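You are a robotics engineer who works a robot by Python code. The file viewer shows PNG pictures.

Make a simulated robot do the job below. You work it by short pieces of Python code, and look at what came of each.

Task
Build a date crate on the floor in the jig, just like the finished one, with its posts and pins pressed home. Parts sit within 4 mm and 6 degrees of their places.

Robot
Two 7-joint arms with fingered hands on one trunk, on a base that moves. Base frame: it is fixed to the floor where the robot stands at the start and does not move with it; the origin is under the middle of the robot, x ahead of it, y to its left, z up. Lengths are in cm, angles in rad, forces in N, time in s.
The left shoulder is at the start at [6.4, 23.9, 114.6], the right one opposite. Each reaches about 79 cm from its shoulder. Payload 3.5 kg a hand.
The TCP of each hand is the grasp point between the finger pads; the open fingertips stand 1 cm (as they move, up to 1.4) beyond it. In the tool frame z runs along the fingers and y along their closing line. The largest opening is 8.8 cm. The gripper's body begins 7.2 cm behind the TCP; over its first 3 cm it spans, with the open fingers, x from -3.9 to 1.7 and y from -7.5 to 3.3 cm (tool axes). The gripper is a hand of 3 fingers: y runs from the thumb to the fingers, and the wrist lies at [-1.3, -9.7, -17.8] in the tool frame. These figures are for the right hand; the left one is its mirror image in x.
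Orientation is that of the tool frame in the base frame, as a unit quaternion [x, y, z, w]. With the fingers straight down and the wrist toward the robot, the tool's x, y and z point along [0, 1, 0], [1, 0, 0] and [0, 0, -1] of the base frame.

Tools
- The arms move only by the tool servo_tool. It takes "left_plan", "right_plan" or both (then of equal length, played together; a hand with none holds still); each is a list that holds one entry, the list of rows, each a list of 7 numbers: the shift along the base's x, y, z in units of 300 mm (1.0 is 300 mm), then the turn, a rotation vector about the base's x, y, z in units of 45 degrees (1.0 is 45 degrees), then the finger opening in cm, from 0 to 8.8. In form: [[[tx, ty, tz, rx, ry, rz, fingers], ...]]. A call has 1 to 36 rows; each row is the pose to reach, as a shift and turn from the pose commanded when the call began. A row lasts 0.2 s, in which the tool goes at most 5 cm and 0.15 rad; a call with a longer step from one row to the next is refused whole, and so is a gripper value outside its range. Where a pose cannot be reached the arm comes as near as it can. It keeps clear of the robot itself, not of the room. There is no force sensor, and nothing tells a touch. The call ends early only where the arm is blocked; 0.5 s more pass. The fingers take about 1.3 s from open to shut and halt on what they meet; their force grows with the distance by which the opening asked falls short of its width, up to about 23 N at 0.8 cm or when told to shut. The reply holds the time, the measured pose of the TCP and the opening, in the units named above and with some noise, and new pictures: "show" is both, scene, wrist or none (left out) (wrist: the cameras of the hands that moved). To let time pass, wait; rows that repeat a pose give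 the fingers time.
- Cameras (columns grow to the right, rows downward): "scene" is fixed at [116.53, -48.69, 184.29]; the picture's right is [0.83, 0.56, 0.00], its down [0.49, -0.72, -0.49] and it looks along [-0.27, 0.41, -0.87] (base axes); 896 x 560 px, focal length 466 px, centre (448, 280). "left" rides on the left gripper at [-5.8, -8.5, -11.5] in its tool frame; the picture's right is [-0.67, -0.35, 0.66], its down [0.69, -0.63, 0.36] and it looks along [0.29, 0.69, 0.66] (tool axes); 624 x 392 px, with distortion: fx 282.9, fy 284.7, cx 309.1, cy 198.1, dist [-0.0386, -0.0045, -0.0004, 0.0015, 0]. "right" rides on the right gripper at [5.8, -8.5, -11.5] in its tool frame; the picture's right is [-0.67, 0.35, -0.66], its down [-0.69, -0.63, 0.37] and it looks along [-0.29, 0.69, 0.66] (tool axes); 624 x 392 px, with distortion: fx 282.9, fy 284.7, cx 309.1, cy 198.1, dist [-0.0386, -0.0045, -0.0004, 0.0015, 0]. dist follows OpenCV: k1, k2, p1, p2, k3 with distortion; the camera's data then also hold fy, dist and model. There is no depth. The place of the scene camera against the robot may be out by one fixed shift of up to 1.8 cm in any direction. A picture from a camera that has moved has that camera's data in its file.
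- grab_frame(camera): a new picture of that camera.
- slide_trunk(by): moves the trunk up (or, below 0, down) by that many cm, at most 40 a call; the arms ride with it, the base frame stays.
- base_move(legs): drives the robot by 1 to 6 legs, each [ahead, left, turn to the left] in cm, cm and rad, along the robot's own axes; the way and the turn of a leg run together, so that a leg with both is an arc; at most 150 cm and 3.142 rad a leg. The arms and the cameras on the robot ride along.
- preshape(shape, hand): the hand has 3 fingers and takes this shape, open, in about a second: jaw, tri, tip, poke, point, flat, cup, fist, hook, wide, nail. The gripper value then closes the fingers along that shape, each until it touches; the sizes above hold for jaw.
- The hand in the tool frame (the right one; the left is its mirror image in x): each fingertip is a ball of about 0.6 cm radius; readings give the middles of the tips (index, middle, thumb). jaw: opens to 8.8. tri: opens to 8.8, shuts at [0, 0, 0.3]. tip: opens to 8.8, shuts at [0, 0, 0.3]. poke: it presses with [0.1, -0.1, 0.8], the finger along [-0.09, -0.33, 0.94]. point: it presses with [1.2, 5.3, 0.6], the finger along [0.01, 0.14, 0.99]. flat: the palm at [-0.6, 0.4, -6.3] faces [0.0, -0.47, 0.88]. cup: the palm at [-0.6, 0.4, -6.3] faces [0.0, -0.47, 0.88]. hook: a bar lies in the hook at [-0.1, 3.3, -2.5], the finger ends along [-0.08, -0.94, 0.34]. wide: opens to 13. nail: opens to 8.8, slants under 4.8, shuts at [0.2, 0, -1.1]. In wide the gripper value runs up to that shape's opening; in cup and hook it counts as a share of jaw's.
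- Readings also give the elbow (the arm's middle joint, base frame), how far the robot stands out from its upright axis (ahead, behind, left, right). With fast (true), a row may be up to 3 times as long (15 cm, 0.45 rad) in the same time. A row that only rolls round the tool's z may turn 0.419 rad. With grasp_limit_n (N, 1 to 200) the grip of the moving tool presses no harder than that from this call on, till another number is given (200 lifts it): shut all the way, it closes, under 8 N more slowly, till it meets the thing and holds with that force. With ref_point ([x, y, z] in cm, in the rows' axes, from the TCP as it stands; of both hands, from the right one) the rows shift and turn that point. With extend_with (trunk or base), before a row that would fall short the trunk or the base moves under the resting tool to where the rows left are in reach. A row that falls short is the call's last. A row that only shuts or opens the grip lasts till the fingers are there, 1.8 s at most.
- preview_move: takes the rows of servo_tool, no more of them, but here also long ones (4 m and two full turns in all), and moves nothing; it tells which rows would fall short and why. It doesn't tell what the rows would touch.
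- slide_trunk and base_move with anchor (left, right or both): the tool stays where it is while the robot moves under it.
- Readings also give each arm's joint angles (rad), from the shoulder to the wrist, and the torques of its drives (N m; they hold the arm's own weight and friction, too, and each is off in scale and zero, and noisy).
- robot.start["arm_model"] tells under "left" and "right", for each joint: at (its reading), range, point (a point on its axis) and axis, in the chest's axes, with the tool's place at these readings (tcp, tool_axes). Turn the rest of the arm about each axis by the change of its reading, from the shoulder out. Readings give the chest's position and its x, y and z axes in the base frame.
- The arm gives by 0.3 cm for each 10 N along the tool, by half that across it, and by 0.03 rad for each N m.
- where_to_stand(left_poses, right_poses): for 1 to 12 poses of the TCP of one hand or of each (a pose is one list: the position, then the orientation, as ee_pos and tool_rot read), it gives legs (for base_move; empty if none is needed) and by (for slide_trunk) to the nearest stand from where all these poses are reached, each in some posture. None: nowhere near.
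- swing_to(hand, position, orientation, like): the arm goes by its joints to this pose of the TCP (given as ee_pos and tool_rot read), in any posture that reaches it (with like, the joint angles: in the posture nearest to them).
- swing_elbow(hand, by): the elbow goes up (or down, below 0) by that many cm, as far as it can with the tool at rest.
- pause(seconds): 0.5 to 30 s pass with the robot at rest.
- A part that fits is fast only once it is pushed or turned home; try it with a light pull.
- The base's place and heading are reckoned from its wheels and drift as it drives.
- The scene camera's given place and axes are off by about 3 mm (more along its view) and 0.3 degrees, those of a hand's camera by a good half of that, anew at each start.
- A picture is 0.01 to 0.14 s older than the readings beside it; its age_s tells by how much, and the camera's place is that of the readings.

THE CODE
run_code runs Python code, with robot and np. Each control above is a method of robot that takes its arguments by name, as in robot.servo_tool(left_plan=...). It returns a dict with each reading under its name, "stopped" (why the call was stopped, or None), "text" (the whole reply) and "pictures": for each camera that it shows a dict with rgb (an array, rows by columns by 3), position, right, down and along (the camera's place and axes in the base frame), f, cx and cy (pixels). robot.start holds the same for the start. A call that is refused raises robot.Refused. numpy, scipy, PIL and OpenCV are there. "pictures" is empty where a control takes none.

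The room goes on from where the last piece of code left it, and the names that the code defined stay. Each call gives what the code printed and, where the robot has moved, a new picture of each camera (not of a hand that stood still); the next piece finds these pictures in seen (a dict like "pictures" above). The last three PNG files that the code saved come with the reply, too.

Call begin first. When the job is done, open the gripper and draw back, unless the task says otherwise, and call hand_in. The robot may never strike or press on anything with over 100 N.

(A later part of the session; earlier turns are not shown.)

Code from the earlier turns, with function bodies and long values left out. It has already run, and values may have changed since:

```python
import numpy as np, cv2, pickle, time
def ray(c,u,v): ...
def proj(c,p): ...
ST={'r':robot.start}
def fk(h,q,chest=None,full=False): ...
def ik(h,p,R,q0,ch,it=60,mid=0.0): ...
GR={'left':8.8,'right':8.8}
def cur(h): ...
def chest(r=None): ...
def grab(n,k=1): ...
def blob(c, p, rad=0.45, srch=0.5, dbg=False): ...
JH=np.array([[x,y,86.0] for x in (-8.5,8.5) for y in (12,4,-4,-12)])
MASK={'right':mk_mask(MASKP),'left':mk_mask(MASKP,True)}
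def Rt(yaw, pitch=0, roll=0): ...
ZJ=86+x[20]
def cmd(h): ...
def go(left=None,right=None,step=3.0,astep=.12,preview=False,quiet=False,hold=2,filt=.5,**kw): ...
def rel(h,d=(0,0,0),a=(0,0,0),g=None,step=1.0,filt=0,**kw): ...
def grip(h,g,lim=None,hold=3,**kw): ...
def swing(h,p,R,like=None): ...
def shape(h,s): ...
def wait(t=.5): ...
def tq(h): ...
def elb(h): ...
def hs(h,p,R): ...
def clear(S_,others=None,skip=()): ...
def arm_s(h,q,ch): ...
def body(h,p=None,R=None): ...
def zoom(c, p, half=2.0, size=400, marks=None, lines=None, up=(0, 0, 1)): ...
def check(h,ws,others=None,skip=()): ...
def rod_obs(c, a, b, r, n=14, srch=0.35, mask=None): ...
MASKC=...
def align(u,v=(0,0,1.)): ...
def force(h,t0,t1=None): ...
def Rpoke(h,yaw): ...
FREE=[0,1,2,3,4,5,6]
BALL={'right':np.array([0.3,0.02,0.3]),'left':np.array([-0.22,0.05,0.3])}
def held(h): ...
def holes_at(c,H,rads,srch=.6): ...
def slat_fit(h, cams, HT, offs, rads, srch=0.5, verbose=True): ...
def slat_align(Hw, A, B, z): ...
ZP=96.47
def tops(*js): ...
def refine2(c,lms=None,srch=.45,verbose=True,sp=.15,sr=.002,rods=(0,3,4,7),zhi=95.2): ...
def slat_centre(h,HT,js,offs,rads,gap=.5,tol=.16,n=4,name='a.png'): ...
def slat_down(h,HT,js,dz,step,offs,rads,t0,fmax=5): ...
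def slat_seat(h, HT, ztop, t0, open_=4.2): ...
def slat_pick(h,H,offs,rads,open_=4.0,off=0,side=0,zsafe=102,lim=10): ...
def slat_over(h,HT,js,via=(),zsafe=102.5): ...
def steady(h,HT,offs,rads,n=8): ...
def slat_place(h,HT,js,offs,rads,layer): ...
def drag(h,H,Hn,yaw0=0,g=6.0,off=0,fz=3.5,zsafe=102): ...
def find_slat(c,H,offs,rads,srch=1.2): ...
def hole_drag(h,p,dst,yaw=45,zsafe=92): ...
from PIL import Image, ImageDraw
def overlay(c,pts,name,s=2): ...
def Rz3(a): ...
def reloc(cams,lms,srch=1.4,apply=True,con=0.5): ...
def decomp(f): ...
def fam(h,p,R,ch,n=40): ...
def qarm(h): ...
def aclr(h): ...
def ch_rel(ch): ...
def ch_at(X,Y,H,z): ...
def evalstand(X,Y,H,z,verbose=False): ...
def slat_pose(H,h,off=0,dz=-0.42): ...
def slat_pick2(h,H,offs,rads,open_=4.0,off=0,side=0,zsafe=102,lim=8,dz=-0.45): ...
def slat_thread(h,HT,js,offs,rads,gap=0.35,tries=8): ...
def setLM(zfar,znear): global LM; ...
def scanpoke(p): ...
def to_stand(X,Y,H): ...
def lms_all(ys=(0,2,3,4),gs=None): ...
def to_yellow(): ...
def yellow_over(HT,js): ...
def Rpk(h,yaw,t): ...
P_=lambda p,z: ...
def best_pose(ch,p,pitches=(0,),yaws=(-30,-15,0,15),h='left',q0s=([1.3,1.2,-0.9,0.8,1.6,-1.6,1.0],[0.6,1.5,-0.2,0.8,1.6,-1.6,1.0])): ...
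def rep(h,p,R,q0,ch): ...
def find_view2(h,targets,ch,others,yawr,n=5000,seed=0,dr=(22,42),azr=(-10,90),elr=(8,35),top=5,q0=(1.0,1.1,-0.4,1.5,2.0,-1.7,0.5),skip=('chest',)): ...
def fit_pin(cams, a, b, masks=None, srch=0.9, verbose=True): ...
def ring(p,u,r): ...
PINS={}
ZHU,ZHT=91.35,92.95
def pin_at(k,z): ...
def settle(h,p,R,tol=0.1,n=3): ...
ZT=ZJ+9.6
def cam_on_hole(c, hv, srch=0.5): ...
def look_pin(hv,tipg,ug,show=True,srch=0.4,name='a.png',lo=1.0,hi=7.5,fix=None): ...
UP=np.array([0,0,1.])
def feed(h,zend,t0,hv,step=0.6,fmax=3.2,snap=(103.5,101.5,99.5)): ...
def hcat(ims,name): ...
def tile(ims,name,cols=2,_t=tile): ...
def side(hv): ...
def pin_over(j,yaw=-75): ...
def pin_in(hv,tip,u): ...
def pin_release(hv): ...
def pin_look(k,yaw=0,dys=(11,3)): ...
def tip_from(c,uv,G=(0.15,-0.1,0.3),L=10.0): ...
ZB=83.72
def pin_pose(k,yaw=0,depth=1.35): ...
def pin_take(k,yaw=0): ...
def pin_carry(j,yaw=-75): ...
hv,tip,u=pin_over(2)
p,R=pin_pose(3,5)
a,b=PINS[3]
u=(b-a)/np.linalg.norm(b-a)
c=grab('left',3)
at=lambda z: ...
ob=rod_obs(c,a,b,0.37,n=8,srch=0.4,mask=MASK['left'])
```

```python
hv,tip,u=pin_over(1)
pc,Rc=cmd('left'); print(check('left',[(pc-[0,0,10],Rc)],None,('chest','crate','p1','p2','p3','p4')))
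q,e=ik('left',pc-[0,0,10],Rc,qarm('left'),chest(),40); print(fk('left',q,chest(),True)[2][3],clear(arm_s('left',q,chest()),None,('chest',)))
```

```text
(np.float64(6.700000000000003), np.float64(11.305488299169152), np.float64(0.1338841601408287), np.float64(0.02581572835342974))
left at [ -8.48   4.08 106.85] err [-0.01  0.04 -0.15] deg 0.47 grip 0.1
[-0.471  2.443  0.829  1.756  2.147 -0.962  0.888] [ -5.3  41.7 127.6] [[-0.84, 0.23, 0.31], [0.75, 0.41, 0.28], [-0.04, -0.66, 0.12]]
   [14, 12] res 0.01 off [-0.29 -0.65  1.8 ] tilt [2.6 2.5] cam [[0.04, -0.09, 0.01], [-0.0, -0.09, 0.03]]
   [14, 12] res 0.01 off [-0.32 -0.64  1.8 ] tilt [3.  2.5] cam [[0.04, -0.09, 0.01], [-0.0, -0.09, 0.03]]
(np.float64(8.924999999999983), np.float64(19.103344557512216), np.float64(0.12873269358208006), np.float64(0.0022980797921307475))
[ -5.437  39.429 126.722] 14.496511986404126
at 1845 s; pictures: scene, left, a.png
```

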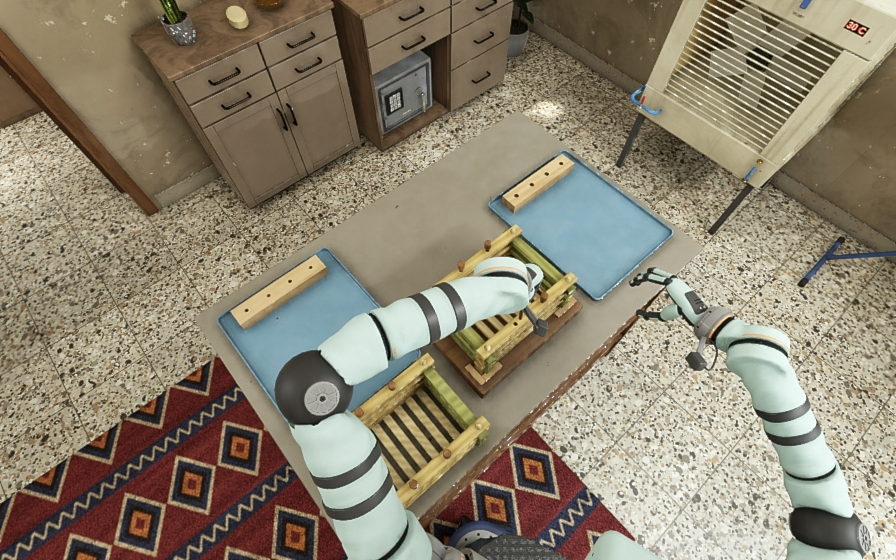

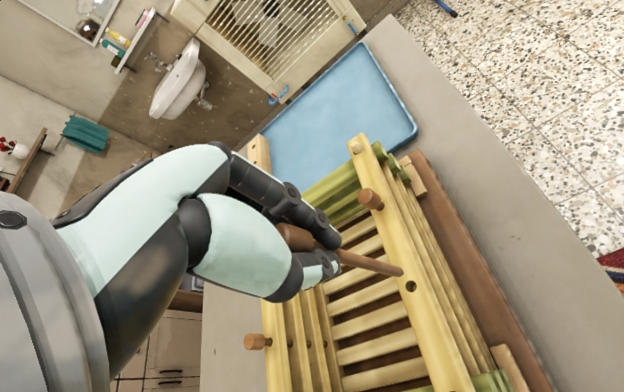

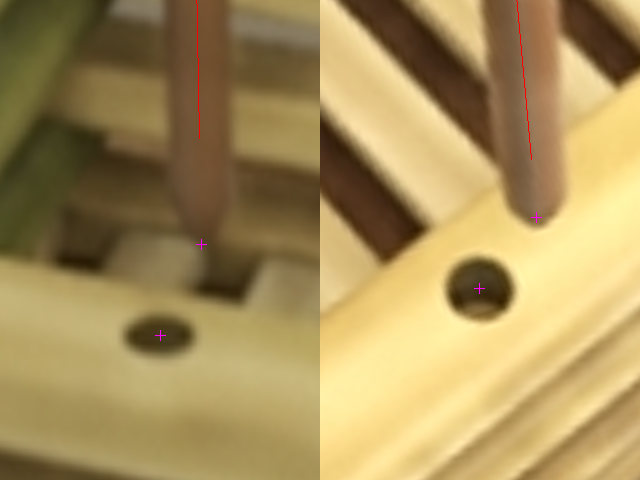

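```python
dR=align(u); pn=hv+[0,0,0.5]+dR@(pc-tip)
t=go(left=[(pn,dR@Rc),(pn-[0,0,9],dR@Rc)],preview=True,quiet=True); print(t); assert 'every row' in t
ok=pin_in(hv,tip,u); print(ok, elb('left'), aclr('left'),qarm('left'))
```

```text
every row is in reach
left fingertips at the last pose, as now bent (base frame): [[107.8, -11.0, 96.3], [106.2, -11.0, 96.4], [107.1, -12.0, 96.5]]
   [14, 12] res 0.01 off [ 0.15 -0.02  0.9 ] tilt [-0.7 -0.2] cam [[0.04, -0.1, 0.01], [-0.11, -0.2, 0.02]]
   [14, 12] res 0.01 off [-0.05 -0.1   0.55] tilt [0.  0.2] cam [[0.03, -0.09, 0.0], [-0.21, -0.02, -0.07]]
[ -8.737   4.225 105.73 ]
  105.1 [0.1 1.4 1.3]  104.5 [-0.4  0.9  0.2]  104.0 [-0.4  2.   1. ]  103.3 [0.  1.8 1.7]  102.7 [ 0.  -0.1 -0.1]  102.2 [-0.1  1.5  0.2]  101.5 [-0.1  0.1 -0.5]  100.8 [-0.5  2.7  1.9]  100.2 [-0.6  2.3  1.1]  99.6 [-1.   3.3  2.2]  99.0 [-0.4  2.1  1.4]  98.5 [-0.9  3.3  2.2]  98.0 [-0.4  2.3  1.1]  97.2 [-0.2  3.3  3.1]  97.0 [-1.   4.8  3.8] STOP

False [ -4.2  39.5 125. ] 13.681541711839557 [-0.707  2.47   0.864  1.871  1.763 -0.815  1.117]
at 1860 s; pictures: scene, left, b.png, a.png
```

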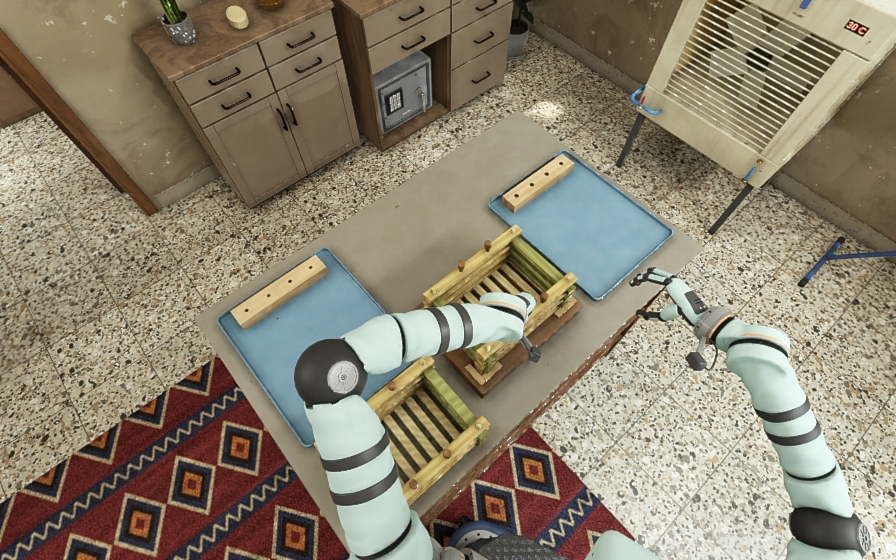

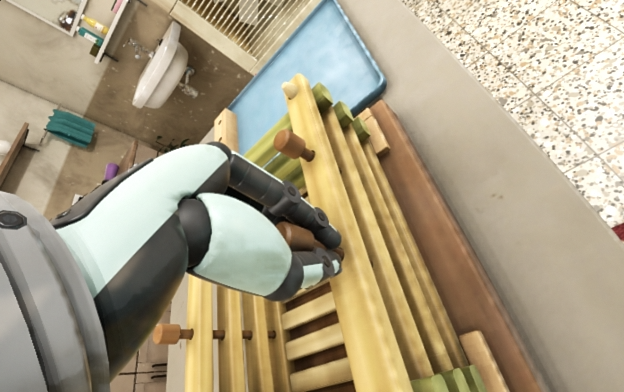

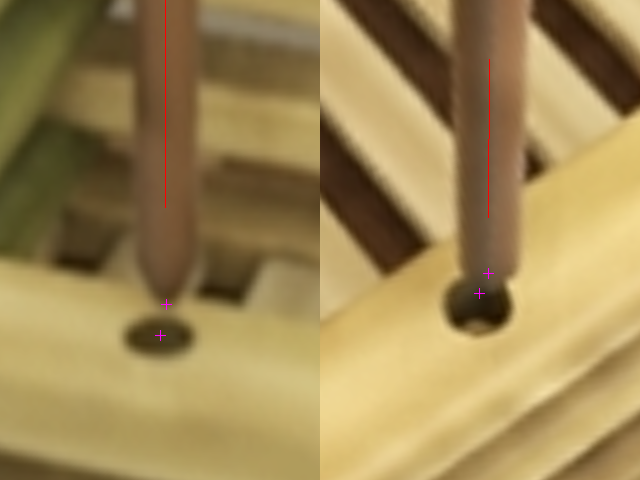

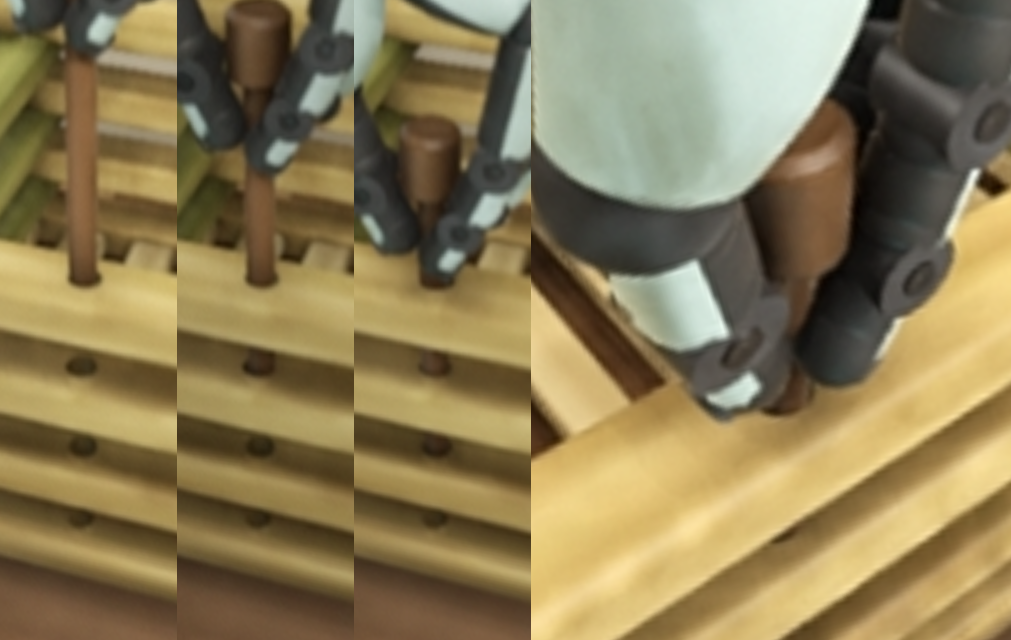

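```python
pin_release(hv); print(qarm('left'),elb('left'))
```

```text
left grip 2.85 [[-0.73, 2.04, 0.36], [0.82, 2.13, 0.3], [0.04, -2.01, 0.2]]
[-0.606  2.443  0.89   1.831  1.951 -0.937  1.019] [ -4.1  40.8 126. ]
at 1864 s; pictures: scene, left, a.png
```

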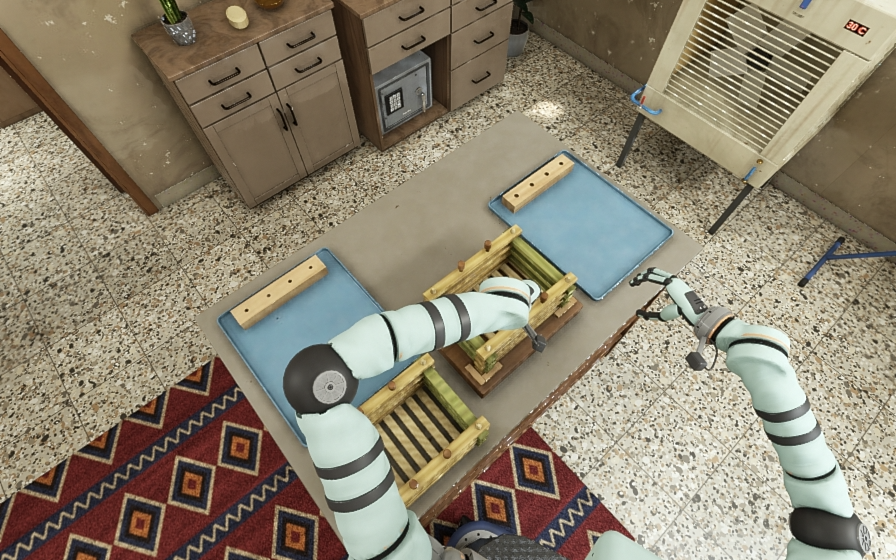

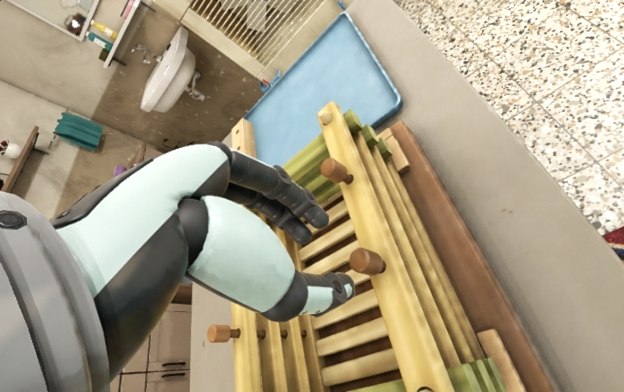

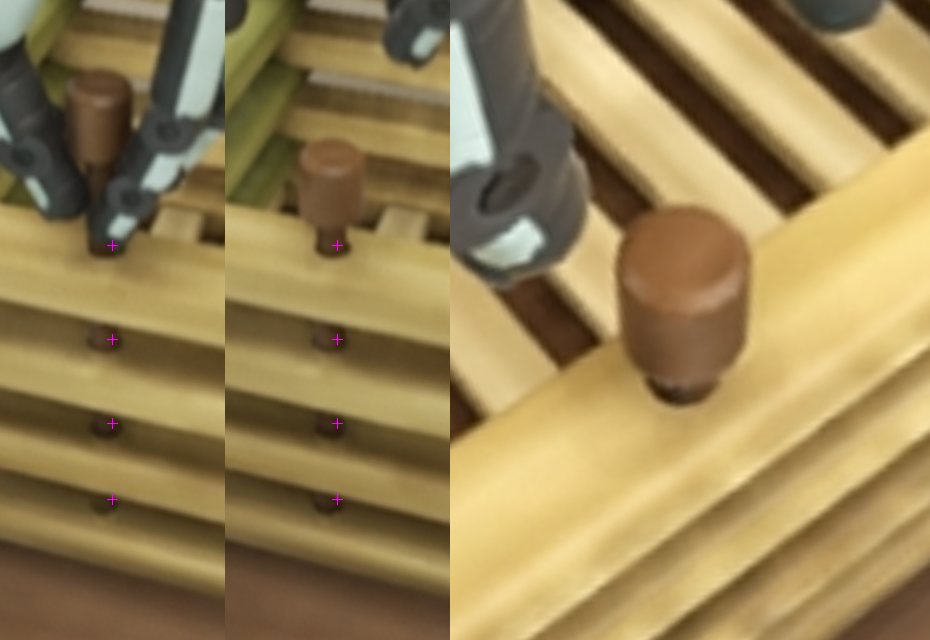

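```python
pc,Rc=cmd('left')
go(left=[(np.r_[pc[:2],106],Rc),([2,8,112],Rt(-60))],quiet=True); print(qarm('left'),elb('left'))
pS=np.array([4,6,112.]); RS=Rpoke('left',-65)
qS,e=ik('left',pS,RS,np.array([1.3,1.6,-0.9,1.7,1.8,-1.2,1.0]),chest(),60,mid=0.1); print(qS,e)
q0=qarm('left'); ch=chest(); oth=body('right')
for t in np.linspace(0,1,9):
    q=q0+(qS-q0)*t; p,R,ps,_=fk('left',q,ch,True); print(p.round(0),ps[3].round(0),'%.1f %.1f'%(clear(hs('left',p,R),oth,('chest',)),clear(arm_s('left',q,ch),oth,('chest',))))
for j in FREE:
    for z in (98.8,96.8): rep('left',np.r_[JH[j][:2],z],Rpoke('left',-70),qS,ch)
```

```text
[-0.44   2.293  0.86   1.564  2.19  -1.255  0.942] [ -3.3  45.6 126.1]
[ 1.333  1.805 -0.769  1.876  1.726 -1.054  0.979] 0.0006452700033850037
[  2.   7. 111.] [ -4.  44. 127.] 11.1 25.6
[  5.   9. 113.] [ -4.  47. 127.] 13.2 27.5
[  7.  11. 115.] [ -4.  49. 126.] 14.3 27.4
[  9.  12. 115.] [ -4.  51. 125.] 14.5 26.2
[ 10.  13. 114.] [ -3.  52. 123.] 14.0 24.6
[ 10.  12. 114.] [ -2.  52. 122.] 13.2 23.0
[  9.  11. 113.] [ -1.  52. 120.] 12.4 21.5
[  7.   9. 112.] [ -0.  50. 119.] 11.8 20.5
[  4.   6. 112.] [  0.  49. 119.] 11.7 20.0
left [-8.5  4.  98.8] e 0.00 m 0.23 [ 1.16  1.62 -0.85  2.28  1.12 -1.09  1.58] elb [  2.  45. 114.] clr 12.6
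left [-8.5  4.  96.8] e 0.00 m 0.23 [ 1.11  1.6  -0.87  2.28  1.03 -1.07  1.61] elb [  2.  45. 113.] clr 11.3
left [-8.5 -4.  98.8] e 0.00 m 0.51 [ 1.29  1.33 -0.9   2.01  1.14 -1.19  1.48] elb [  1.  37. 110.] clr 8.0
left [-8.5 -4.  96.8] e 0.00 m 0.51 [ 1.25  1.32 -0.91  2.01  1.07 -1.16  1.5 ] elb [  1.  37. 109.] clr 6.3
left [ 8.5  4.  98.8] e 0.00 m 0.76 [ 1.08  1.71 -0.9   1.75  1.54 -0.59  0.7 ] elb [  1.  47. 115.] clr 13.2
left [ 8.5  4.  96.8] e 0.00 m 0.76 [ 1.06  1.69 -0.92  1.75  1.46 -0.54  0.73] elb [  1.  47. 114.] clr 11.9
left [ 8.5 -4.  98.8] e 0.00 m 1.02 [ 1.22  1.41 -0.88  1.49  1.49 -0.78  0.69] elb [  2.  39. 111.] clr 8.2
left [ 8.5 -4.  96.8] e 0.00 m 1.02 [ 1.19  1.4  -0.89  1.5   1.45 -0.73  0.7 ] elb [  2.  39. 110.] clr 6.7
at 1866 s; pictures: scene, left
```

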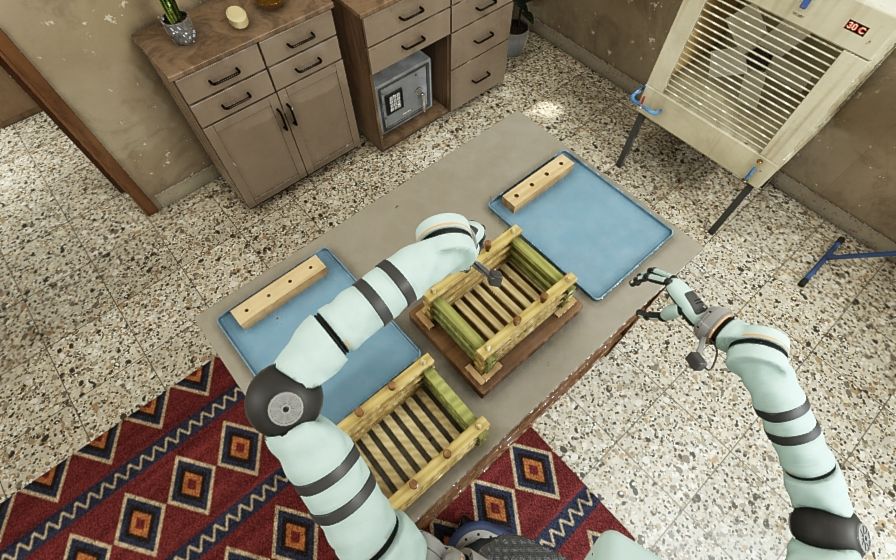

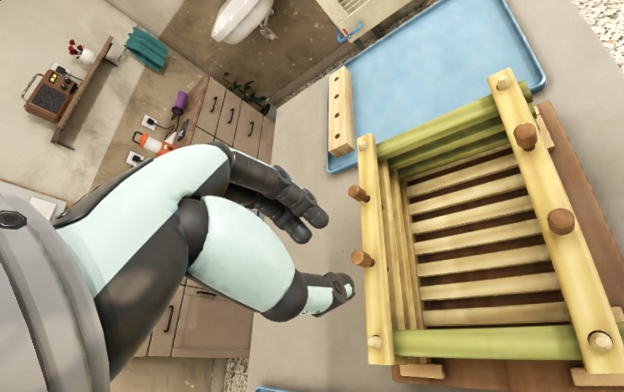

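```python
swing('left',pS,RS,like=qS); shape('left','poke'); GR['left']=0; grip('left',0,lim=200,hold=2)
def head_pos(j,ztop,cams,srch=0.45):
    a=np.r_[JH[j][:2],ztop-1.35]; b=np.r_[JH[j][:2],ztop-0.45]; ob=[]
    for c in cams: ob+=[o for o in rod_obs(c,a,b,0.77,n=5,srch=srch,mask=MASKC[c['name']]) if abs(o[3]-1.55)<0.15]
    A=[];B=[]
    for o in ob:
        oo,d=ray(o[0],*o[1]); n=np.array([-d[1],d[0]]); n/=np.linalg.norm(n); A.append(n); B.append(n@oo[:2])
    A+= [[0.1,0],[0,0.1]]; B+=list(0.1*JH[j][:2])
    x=np.linalg.lstsq(np.array(A),np.array(B),rcond=None)[0]
    print('  head',j,x.round(2),[sum(o[0] is c for o in ob) for c in cams]); return np.r_[x,ztop]
def poke_hover(j,yaw=-70,ztop=98.15):
    h='left'; Rk=Rpoke(h,yaw); b=BALL[h]; top=np.r_[JH[j][:2],ztop]; pc,Rc=cmd(h)
    ws=[(np.r_[pc[:2],max(pc[2],103)],Rc),(top+[0,0,5]-Rk@b,Rk),(top+[0,0,2.2]-Rk@b,Rk)]
    t=go(left=ws+[(top-[0,0,2.5]-Rk@b,Rk)],preview=True,quiet=True); assert 'every row' in t,t
    go(left=ws,step=1.5,quiet=True); wait()
    cs=[grab('right',2),grab('left',2)]; top=head_pos(j,ztop,cs)
    aim=top-Rk[:,1]*[1,1,0]*0.1
    p=aim+[0,0,0.95]-Rk@b; go(left=[(p,Rk)],step=0.6,quiet=True); settle(h,p,Rk,tol=0.08)
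    cs=[grab('right',2),grab('left',2)]; pt,Rr=cur(h); bw=pt+Rr@b
    print(ST['r']['left_fingertips'][0],qarm(h),elb(h),'%.1f'%aclr(h))
    hcat([zoom(c,top+[0,0,-0.3],(2.2,3),540,marks=[top,bw])[0] for c in cs],'a.png')
    return top
top=poke_hover(2)
```

```text
left swung [  4.11    5.997 111.96 ] err [ 0.11 -0.   -0.04] q [1.297, 1.726, -0.707, 1.845, 1.691, -1.119, 1.005]
left poke 0.01 [[-0.03, 0.35, 0.43], [0.87, -0.32, -3.65], [-0.88, 0.23, -3.18]]
left grip 0.01 [[-0.27, 0.11, 0.3], [0.81, -0.3, -3.92], [-0.52, -0.3, -3.45]]
  head 2 [-8.32 -3.82] [5, 5]
  settled [0.08 0.1  0.1 ]
[-0.25, -0.03, 0.31] [ 1.312  1.311 -0.89   1.967  1.183 -1.211  1.436] [  2.4  37.5 109.1] 7.7
at 1881 s; pictures: scene, left, a.png
```

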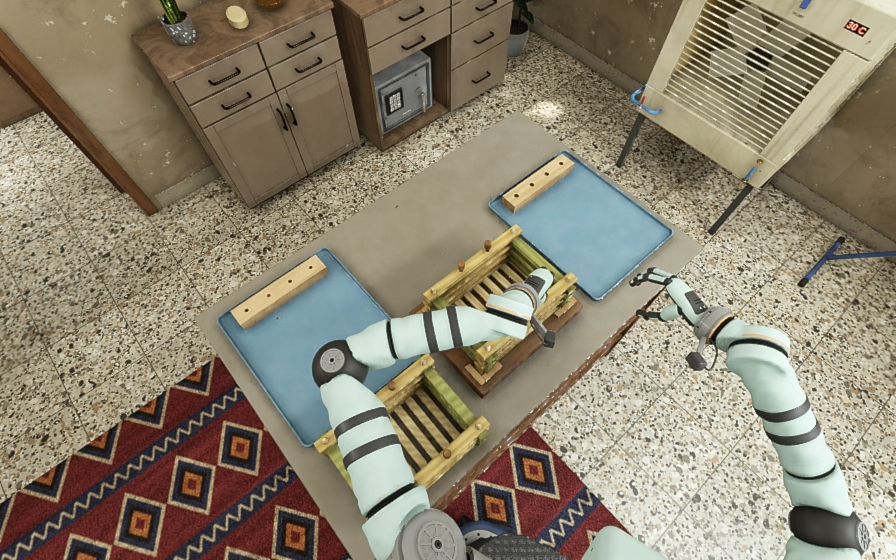

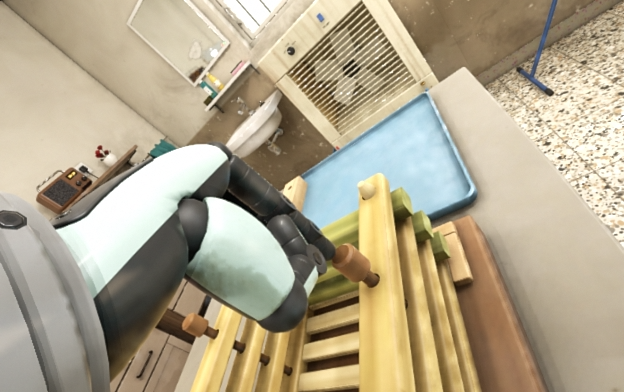

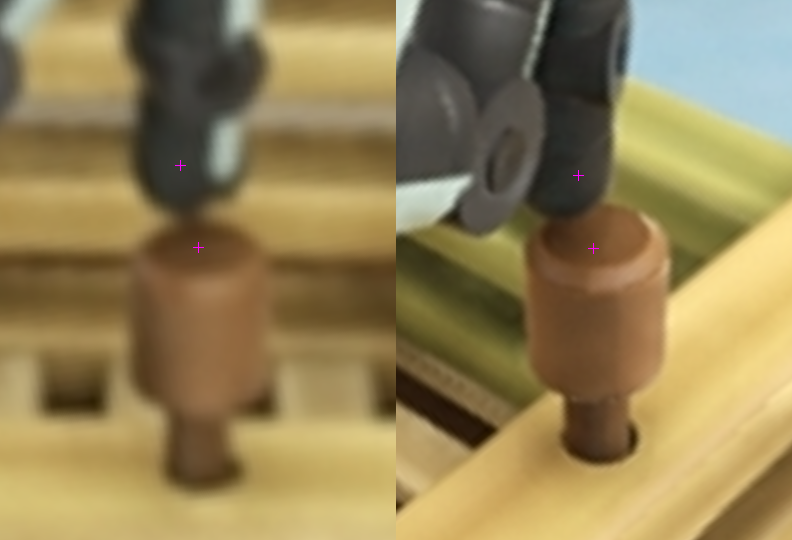

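```python
def press(top,fmax=28,dmax=3.6):
    h='left'; t0=tq(h); z0=cmd(h)[0][2]; ims=[]; log=[]
    cam=lambda: zoom(grab('right'),top+[0,0,-1],(1.6,3.2),420)[0]
    ims.append(cam())
    for k in range(int(dmax/0.25)):
        rel(h,(0,0,-0.25),step=0.125,quiet=True); F=force(h,t0); p=cur(h)[0]; log.append(F[2])
        print('  z %.2f'%p[2],F,end='')
        if k%2==1: ims.append(cam())
        if F[2]<-fmax or np.hypot(*F[:2])>10: break
    print(); wait(); ims.append(cam()); print(force(h,t0),ST['r']['left_fingertips'][0])
    p,R=cmd(h); go(left=[([p[0],p[1],z0],R)],step=0.5,quiet=True,filt=0); rel(h,(0,0,2),step=1,filt=0.5,quiet=True); wait()
    ims.append(cam()); hcat(ims[-9:],'a.png')
    hcat([zoom(grab(n,2),top+[0,0,-2],(2.2,2.2),500)[0] for n in ('right','left')],'b.png')
rel('left',(-0.27,0,0),quiet=True); wait()
press(top)
```

```text
z 99.29 [-0.2 -1.1 -0.5]  z 98.84 [-0.5 -0.3 -1.1]  z 98.74 [-0.4 -0.6 -3.5]  z 98.68 [-1.1  1.6 -4.1]  z 98.28 [ 0.5 -3.  -0.7]  z 98.03 [ 3.2 -7.4 -4.8]  z 98.04 [  5.2 -10.4  -8.4]
[  5.7 -13.5  -8.6] [-0.18, -0.1, 0.19]
at 1894 s; pictures: scene, left, a.png, b.png
```

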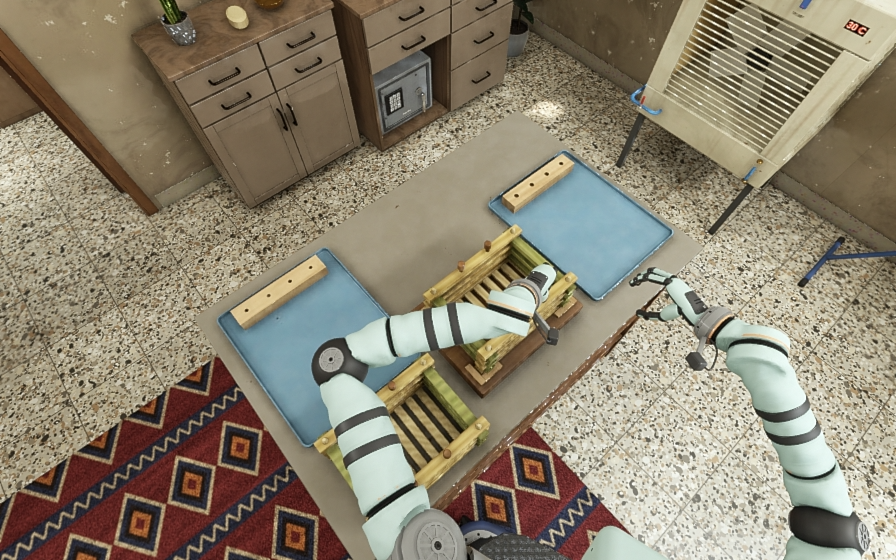

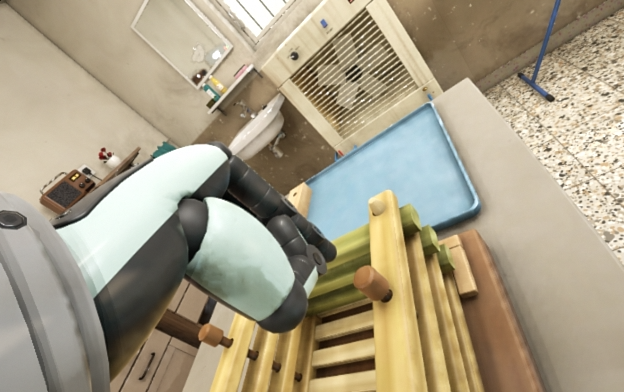

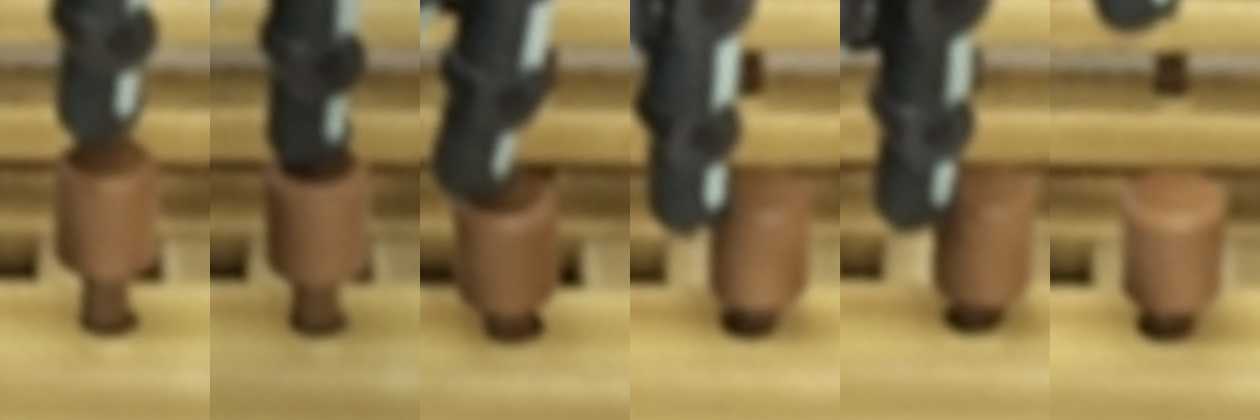

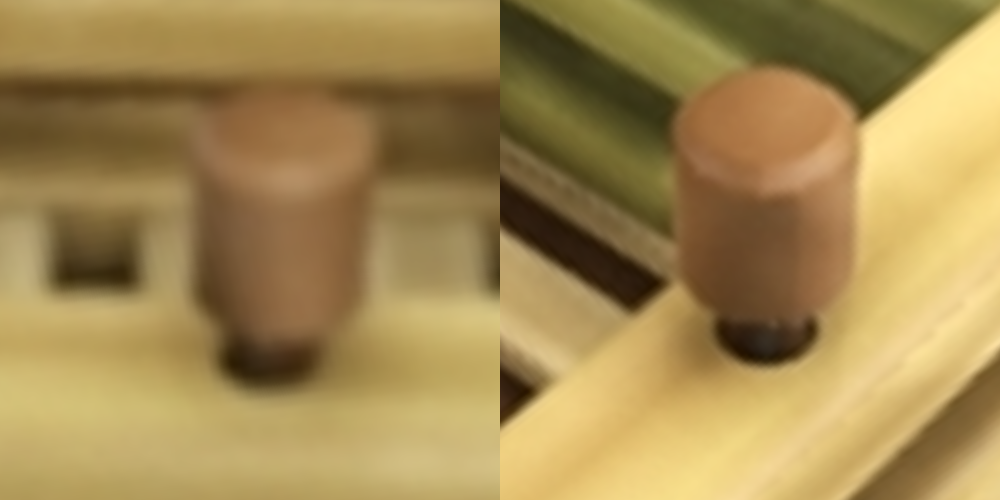

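```python
pc,Rc=cmd('left')
go(left=[(np.r_[pc[:2],105],Rc),([2,5,111],Rt(-62))],quiet=True)
shape('left','tri'); GR['left']=0; grip('left',0,lim=200,hold=3); wait(); print(ST['r']['left_fingertips'])
cl=grab('left',3); cr=grab('right',3)
ims=[]
for c in (cr,cl):
    for j in (0,3,4,7):
        p=np.r_[JH[j][:2],ZP]
        ims.append(zoom(c,p-[0,0,0.6],1.6,400,marks=[p],lines=[ring(np.r_[JH[j][:2],ZT],UP,0.7)])[0])
tile(ims,'a.png',4)
overlay(cr,[np.array([x,y,z]) for x in (-9.7,) for y in (-13.5,-7,0,7,13.5) for z in (84.0,ZJ,ZT)],'b.png')
```

```text
left tri 7.81 [[-0.61, 4.64, 0.25], [0.85, 4.28, 0.26], [-0.03, -4.73, 0.2]]
left grip 0.05 [[-0.84, -0.11, 0.26], [0.83, -0.01, 0.22], [-0.01, 0.11, 0.05]]
[[-0.79, 0.21, 0.23], [0.73, -0.21, 0.1], [-0.19, 0.17, -0.01]]
at 1902 s; pictures: scene, left, a.png, b.png
```

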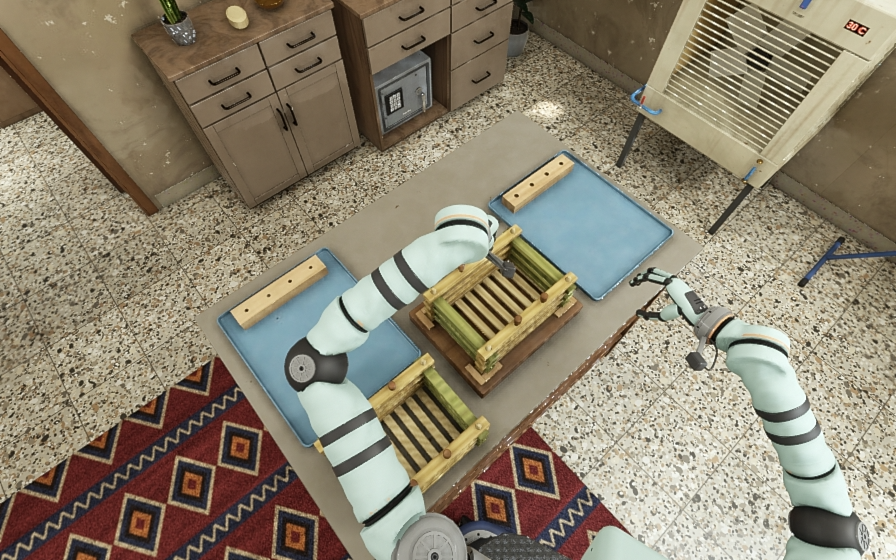

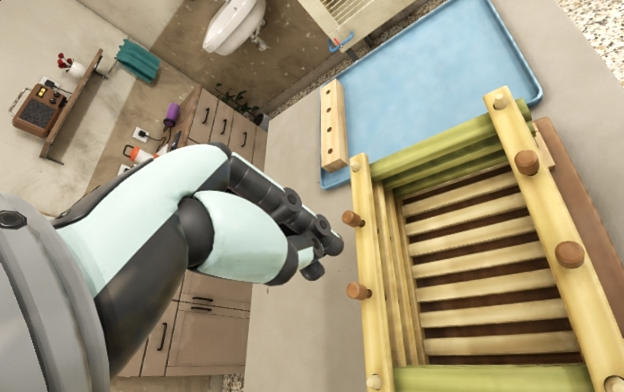

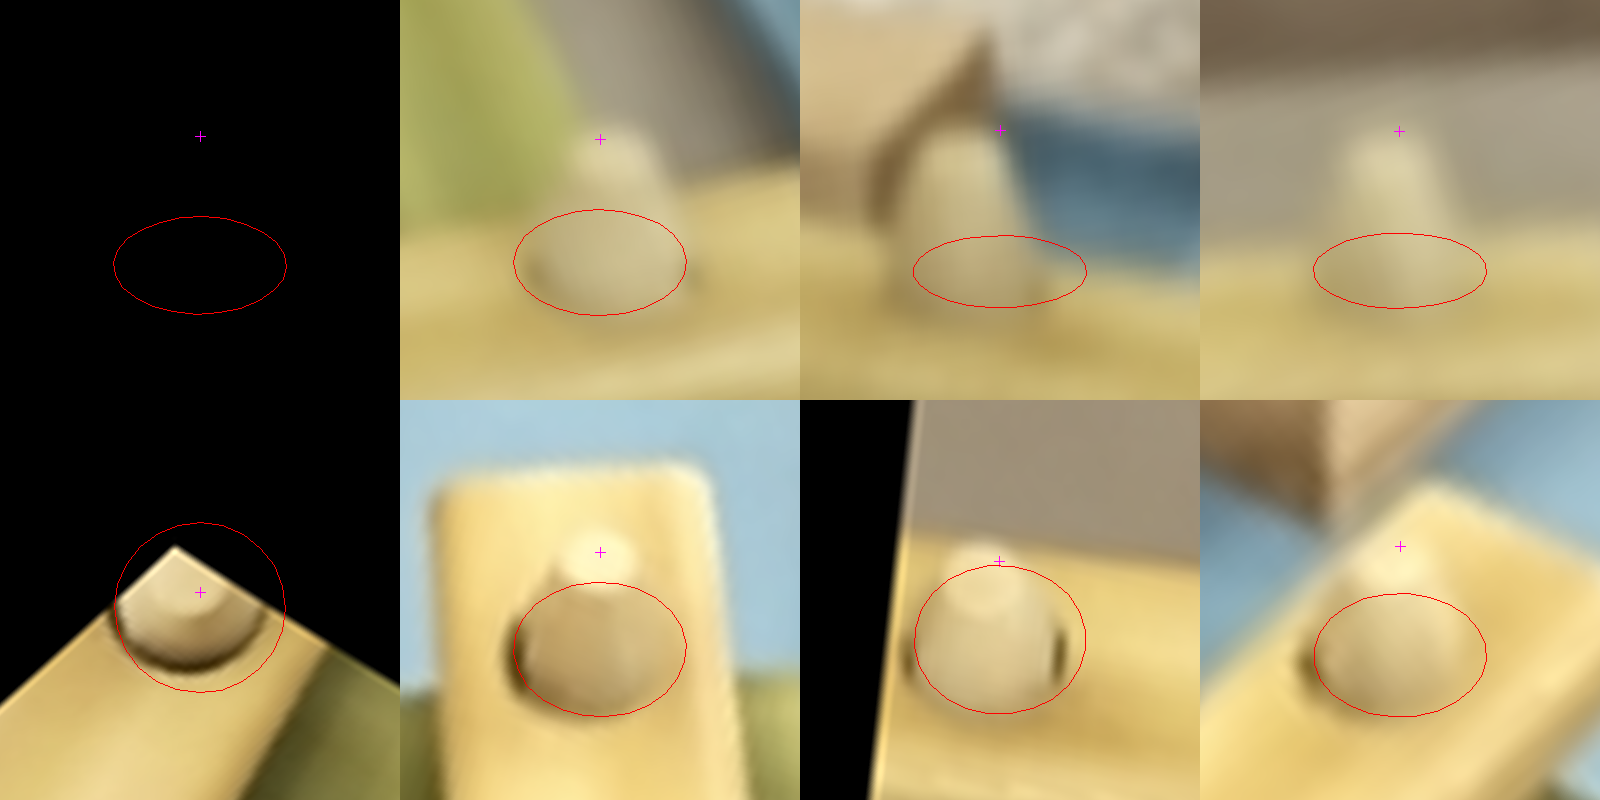

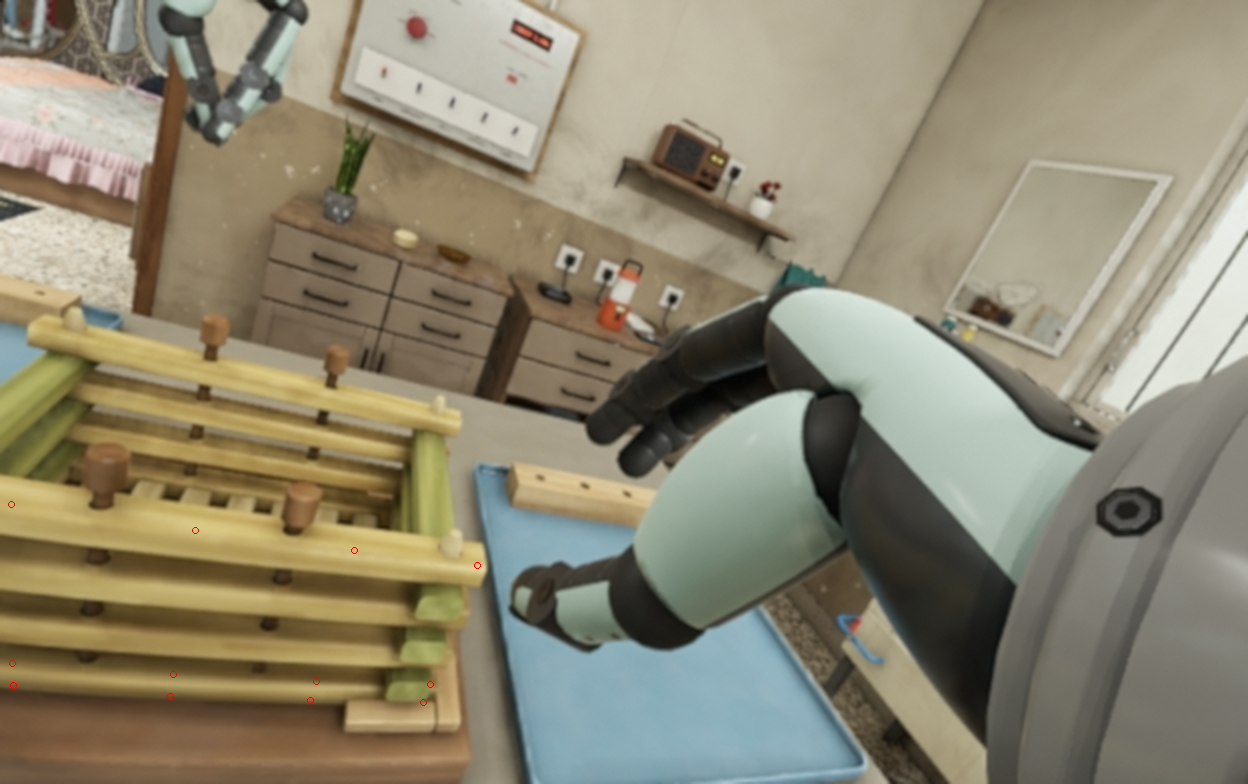

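```python
grip('left',2.0,lim=6,hold=2); grip('left',0,lim=6,hold=6); wait(); print(ST['r']['left_fingertips'])
def tri_hover(j,yaw=-70,ztop=98.15):
    h='left'; Rk=Rt(yaw); top=np.r_[JH[j][:2],ztop]; pc,Rc=cmd(h)
    ft=np.array(ST['r']['left_fingertips']); b=np.array([ft[:2,0].mean(),0.6*ft[:2,1].mean()+0.4*ft[2,1],0.3])
    ws=[(np.r_[pc[:2],max(pc[2],103)],Rc),(top+[0,0,5]-Rk@b,Rk),(top+[0,0,2.4]-Rk@b,Rk)]
    t=go(left=ws+[(top-[0,0,2.5]-Rk@b,Rk)],preview=True,quiet=True); assert 'every row' in t,t
    go(left=ws,step=1.5,quiet=True); wait()
    cs=[grab('right',2),grab('left',2)]; top=head_pos(j,ztop,cs)
    p=top+[0,0,1.0]-Rk@b; go(left=[(p,Rk)],step=0.6,quiet=True); settle(h,p,Rk,tol=0.08)
    cs=[grab('right',2),grab('left',2)]; pt,Rr=cur(h)
    tips=[pt+Rr@np.array(t) for t in ST['r']['left_fingertips']]
    print(ST['r']['left_fingertips'],qarm(h),elb(h),'%.1f'%aclr(h))
    hcat([zoom(c,top+[0,0,-0.3],(2.2,3),540,marks=[top]+tips)[0] for c in cs],'a.png')
    return top
top=tri_hover(2,ztop=97.6)
```

```text
left grip 1.78 [[-0.74, 1.45, 0.37], [0.91, 1.63, 0.42], [-0.06, -1.66, 0.2]]
left grip 0.0 [[-0.68, 0.26, 0.34], [0.83, 0.22, 0.33], [-0.03, -0.36, 0.28]]
[[-0.68, 0.26, 0.34], [0.83, 0.22, 0.33], [-0.03, -0.36, 0.28]]
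  head 2 [-8.26 -4.1 ] [5, 4]
  settled [-0.04 -0.04  0.03]
[[-0.68, 0.26, 0.34], [0.83, 0.22, 0.33], [-0.03, -0.36, 0.28]] [ 1.51   1.159 -0.969  1.7    1.634 -1.557  1.292] [  0.5  31.8 110.8] 9.7
at 1913 s; pictures: scene, left, a.png
```

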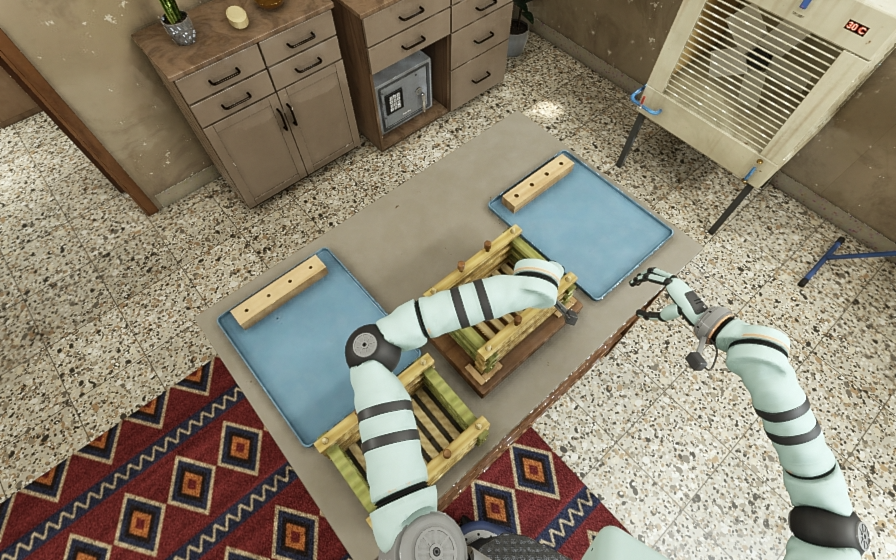

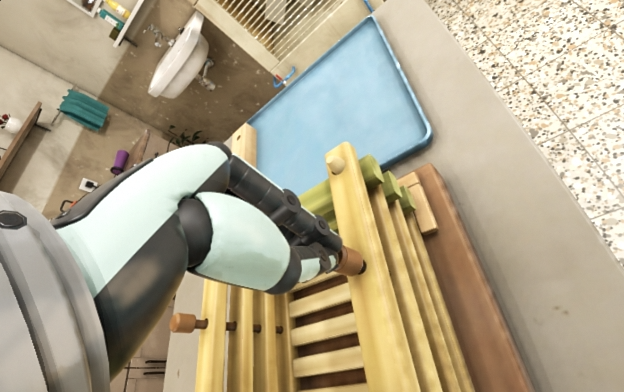

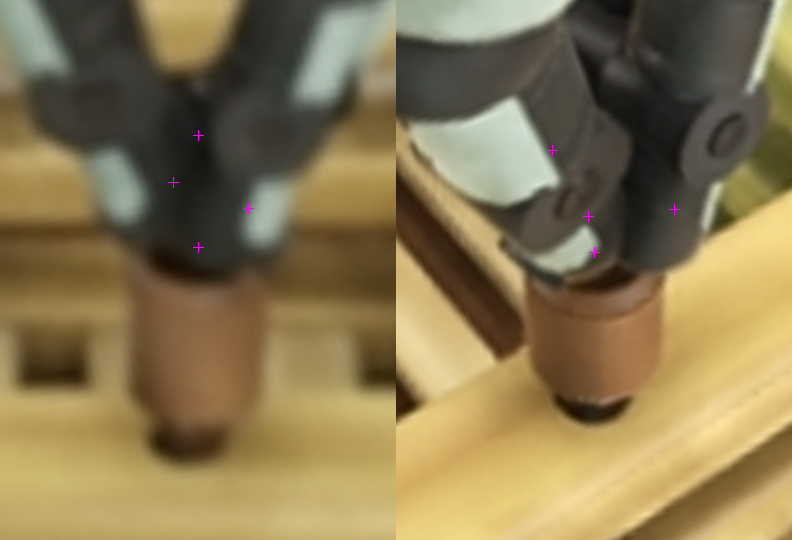

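```python
def press(top,fmax=28,dmax=3.8,flat=6):
    h='left'; t0=tq(h); z0=cmd(h)[0][2]; ims=[]
    cam=lambda: zoom(grab('right'),np.r_[top[:2],ZT+1.8],(1.6,3.2),420)[0]
    ims.append(cam())
    for k in range(int(dmax/0.25)):
        rel(h,(0,0,-0.25),step=0.125,quiet=True); F=force(h,t0); p=cur(h)[0]
        print('  z %.2f'%p[2],F,np.array(ST['r']['left_fingertips'])[:,:2].round(1).tolist())
        if k%2==1: ims.append(cam())
        if F[2]<-fmax or np.hypot(*F[:2])>flat+0.12*abs(F[2]): break
    wait(); ims.append(cam()); print(force(h,t0),cur(h)[0])
    p,R=cmd(h); go(left=[([p[0],p[1],z0],R)],step=0.5,quiet=True,filt=0); rel(h,(0,0,2.5),step=1,filt=0.5,quiet=True); wait()
    ims.append(cam()); hcat(ims[-9:],'a.png')
    hcat([zoom(grab(n,2),np.r_[top[:2],ZT+0.8],(2.2,2.2),500)[0] for n in ('right','left')],'b.png')
press(top)
```

```text
z 98.68 [ 0.3  0.4 -0.4] [[-0.7, 0.3], [0.8, 0.2], [-0.0, -0.4]]
  z 98.54 [-0.2 -0.8 -5.1] [[-0.7, 0.1], [0.6, 0.1], [-0.0, -0.4]]
  z 98.45 [-0.1 -0.3 -8.9] [[-0.7, 0.1], [0.6, 0.1], [0.1, -0.5]]
  z 98.35 [ -0.1  -1.3 -13.1] [[-0.7, 0.1], [0.6, 0.1], [0.1, -0.5]]
  z 98.01 [  0.5  -0.8 -10.6] [[-0.7, 0.1], [0.6, 0.1], [0.1, -0.5]]
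  z 97.92 [  0.1  -1.6 -11.2] [[-0.7, 0.1], [0.6, 0.1], [0.1, -0.5]]
  z 97.89 [ -0.1  -0.5 -15.5] [[-0.7, 0.1], [0.7, 0.0], [0.1, -0.5]]
  z 97.92 [ -0.8  -0.2 -23.3] [[-0.7, 0.1], [0.7, 0.0], [0.1, -0.5]]
left at [-8.5  -4.19 97.91] err [-0.15 -0.04  1.25] deg 0.36 grip 0.0
  z 97.91 [ -1.4   0.  -28.4] [[-0.7, 0.1], [0.7, 0.0], [0.1, -0.5]]
[ -1.2  -0.  -27.7] [-8.514 -4.183 97.9  ]
at 1926 s; pictures: scene, left, a.png, b.png
```

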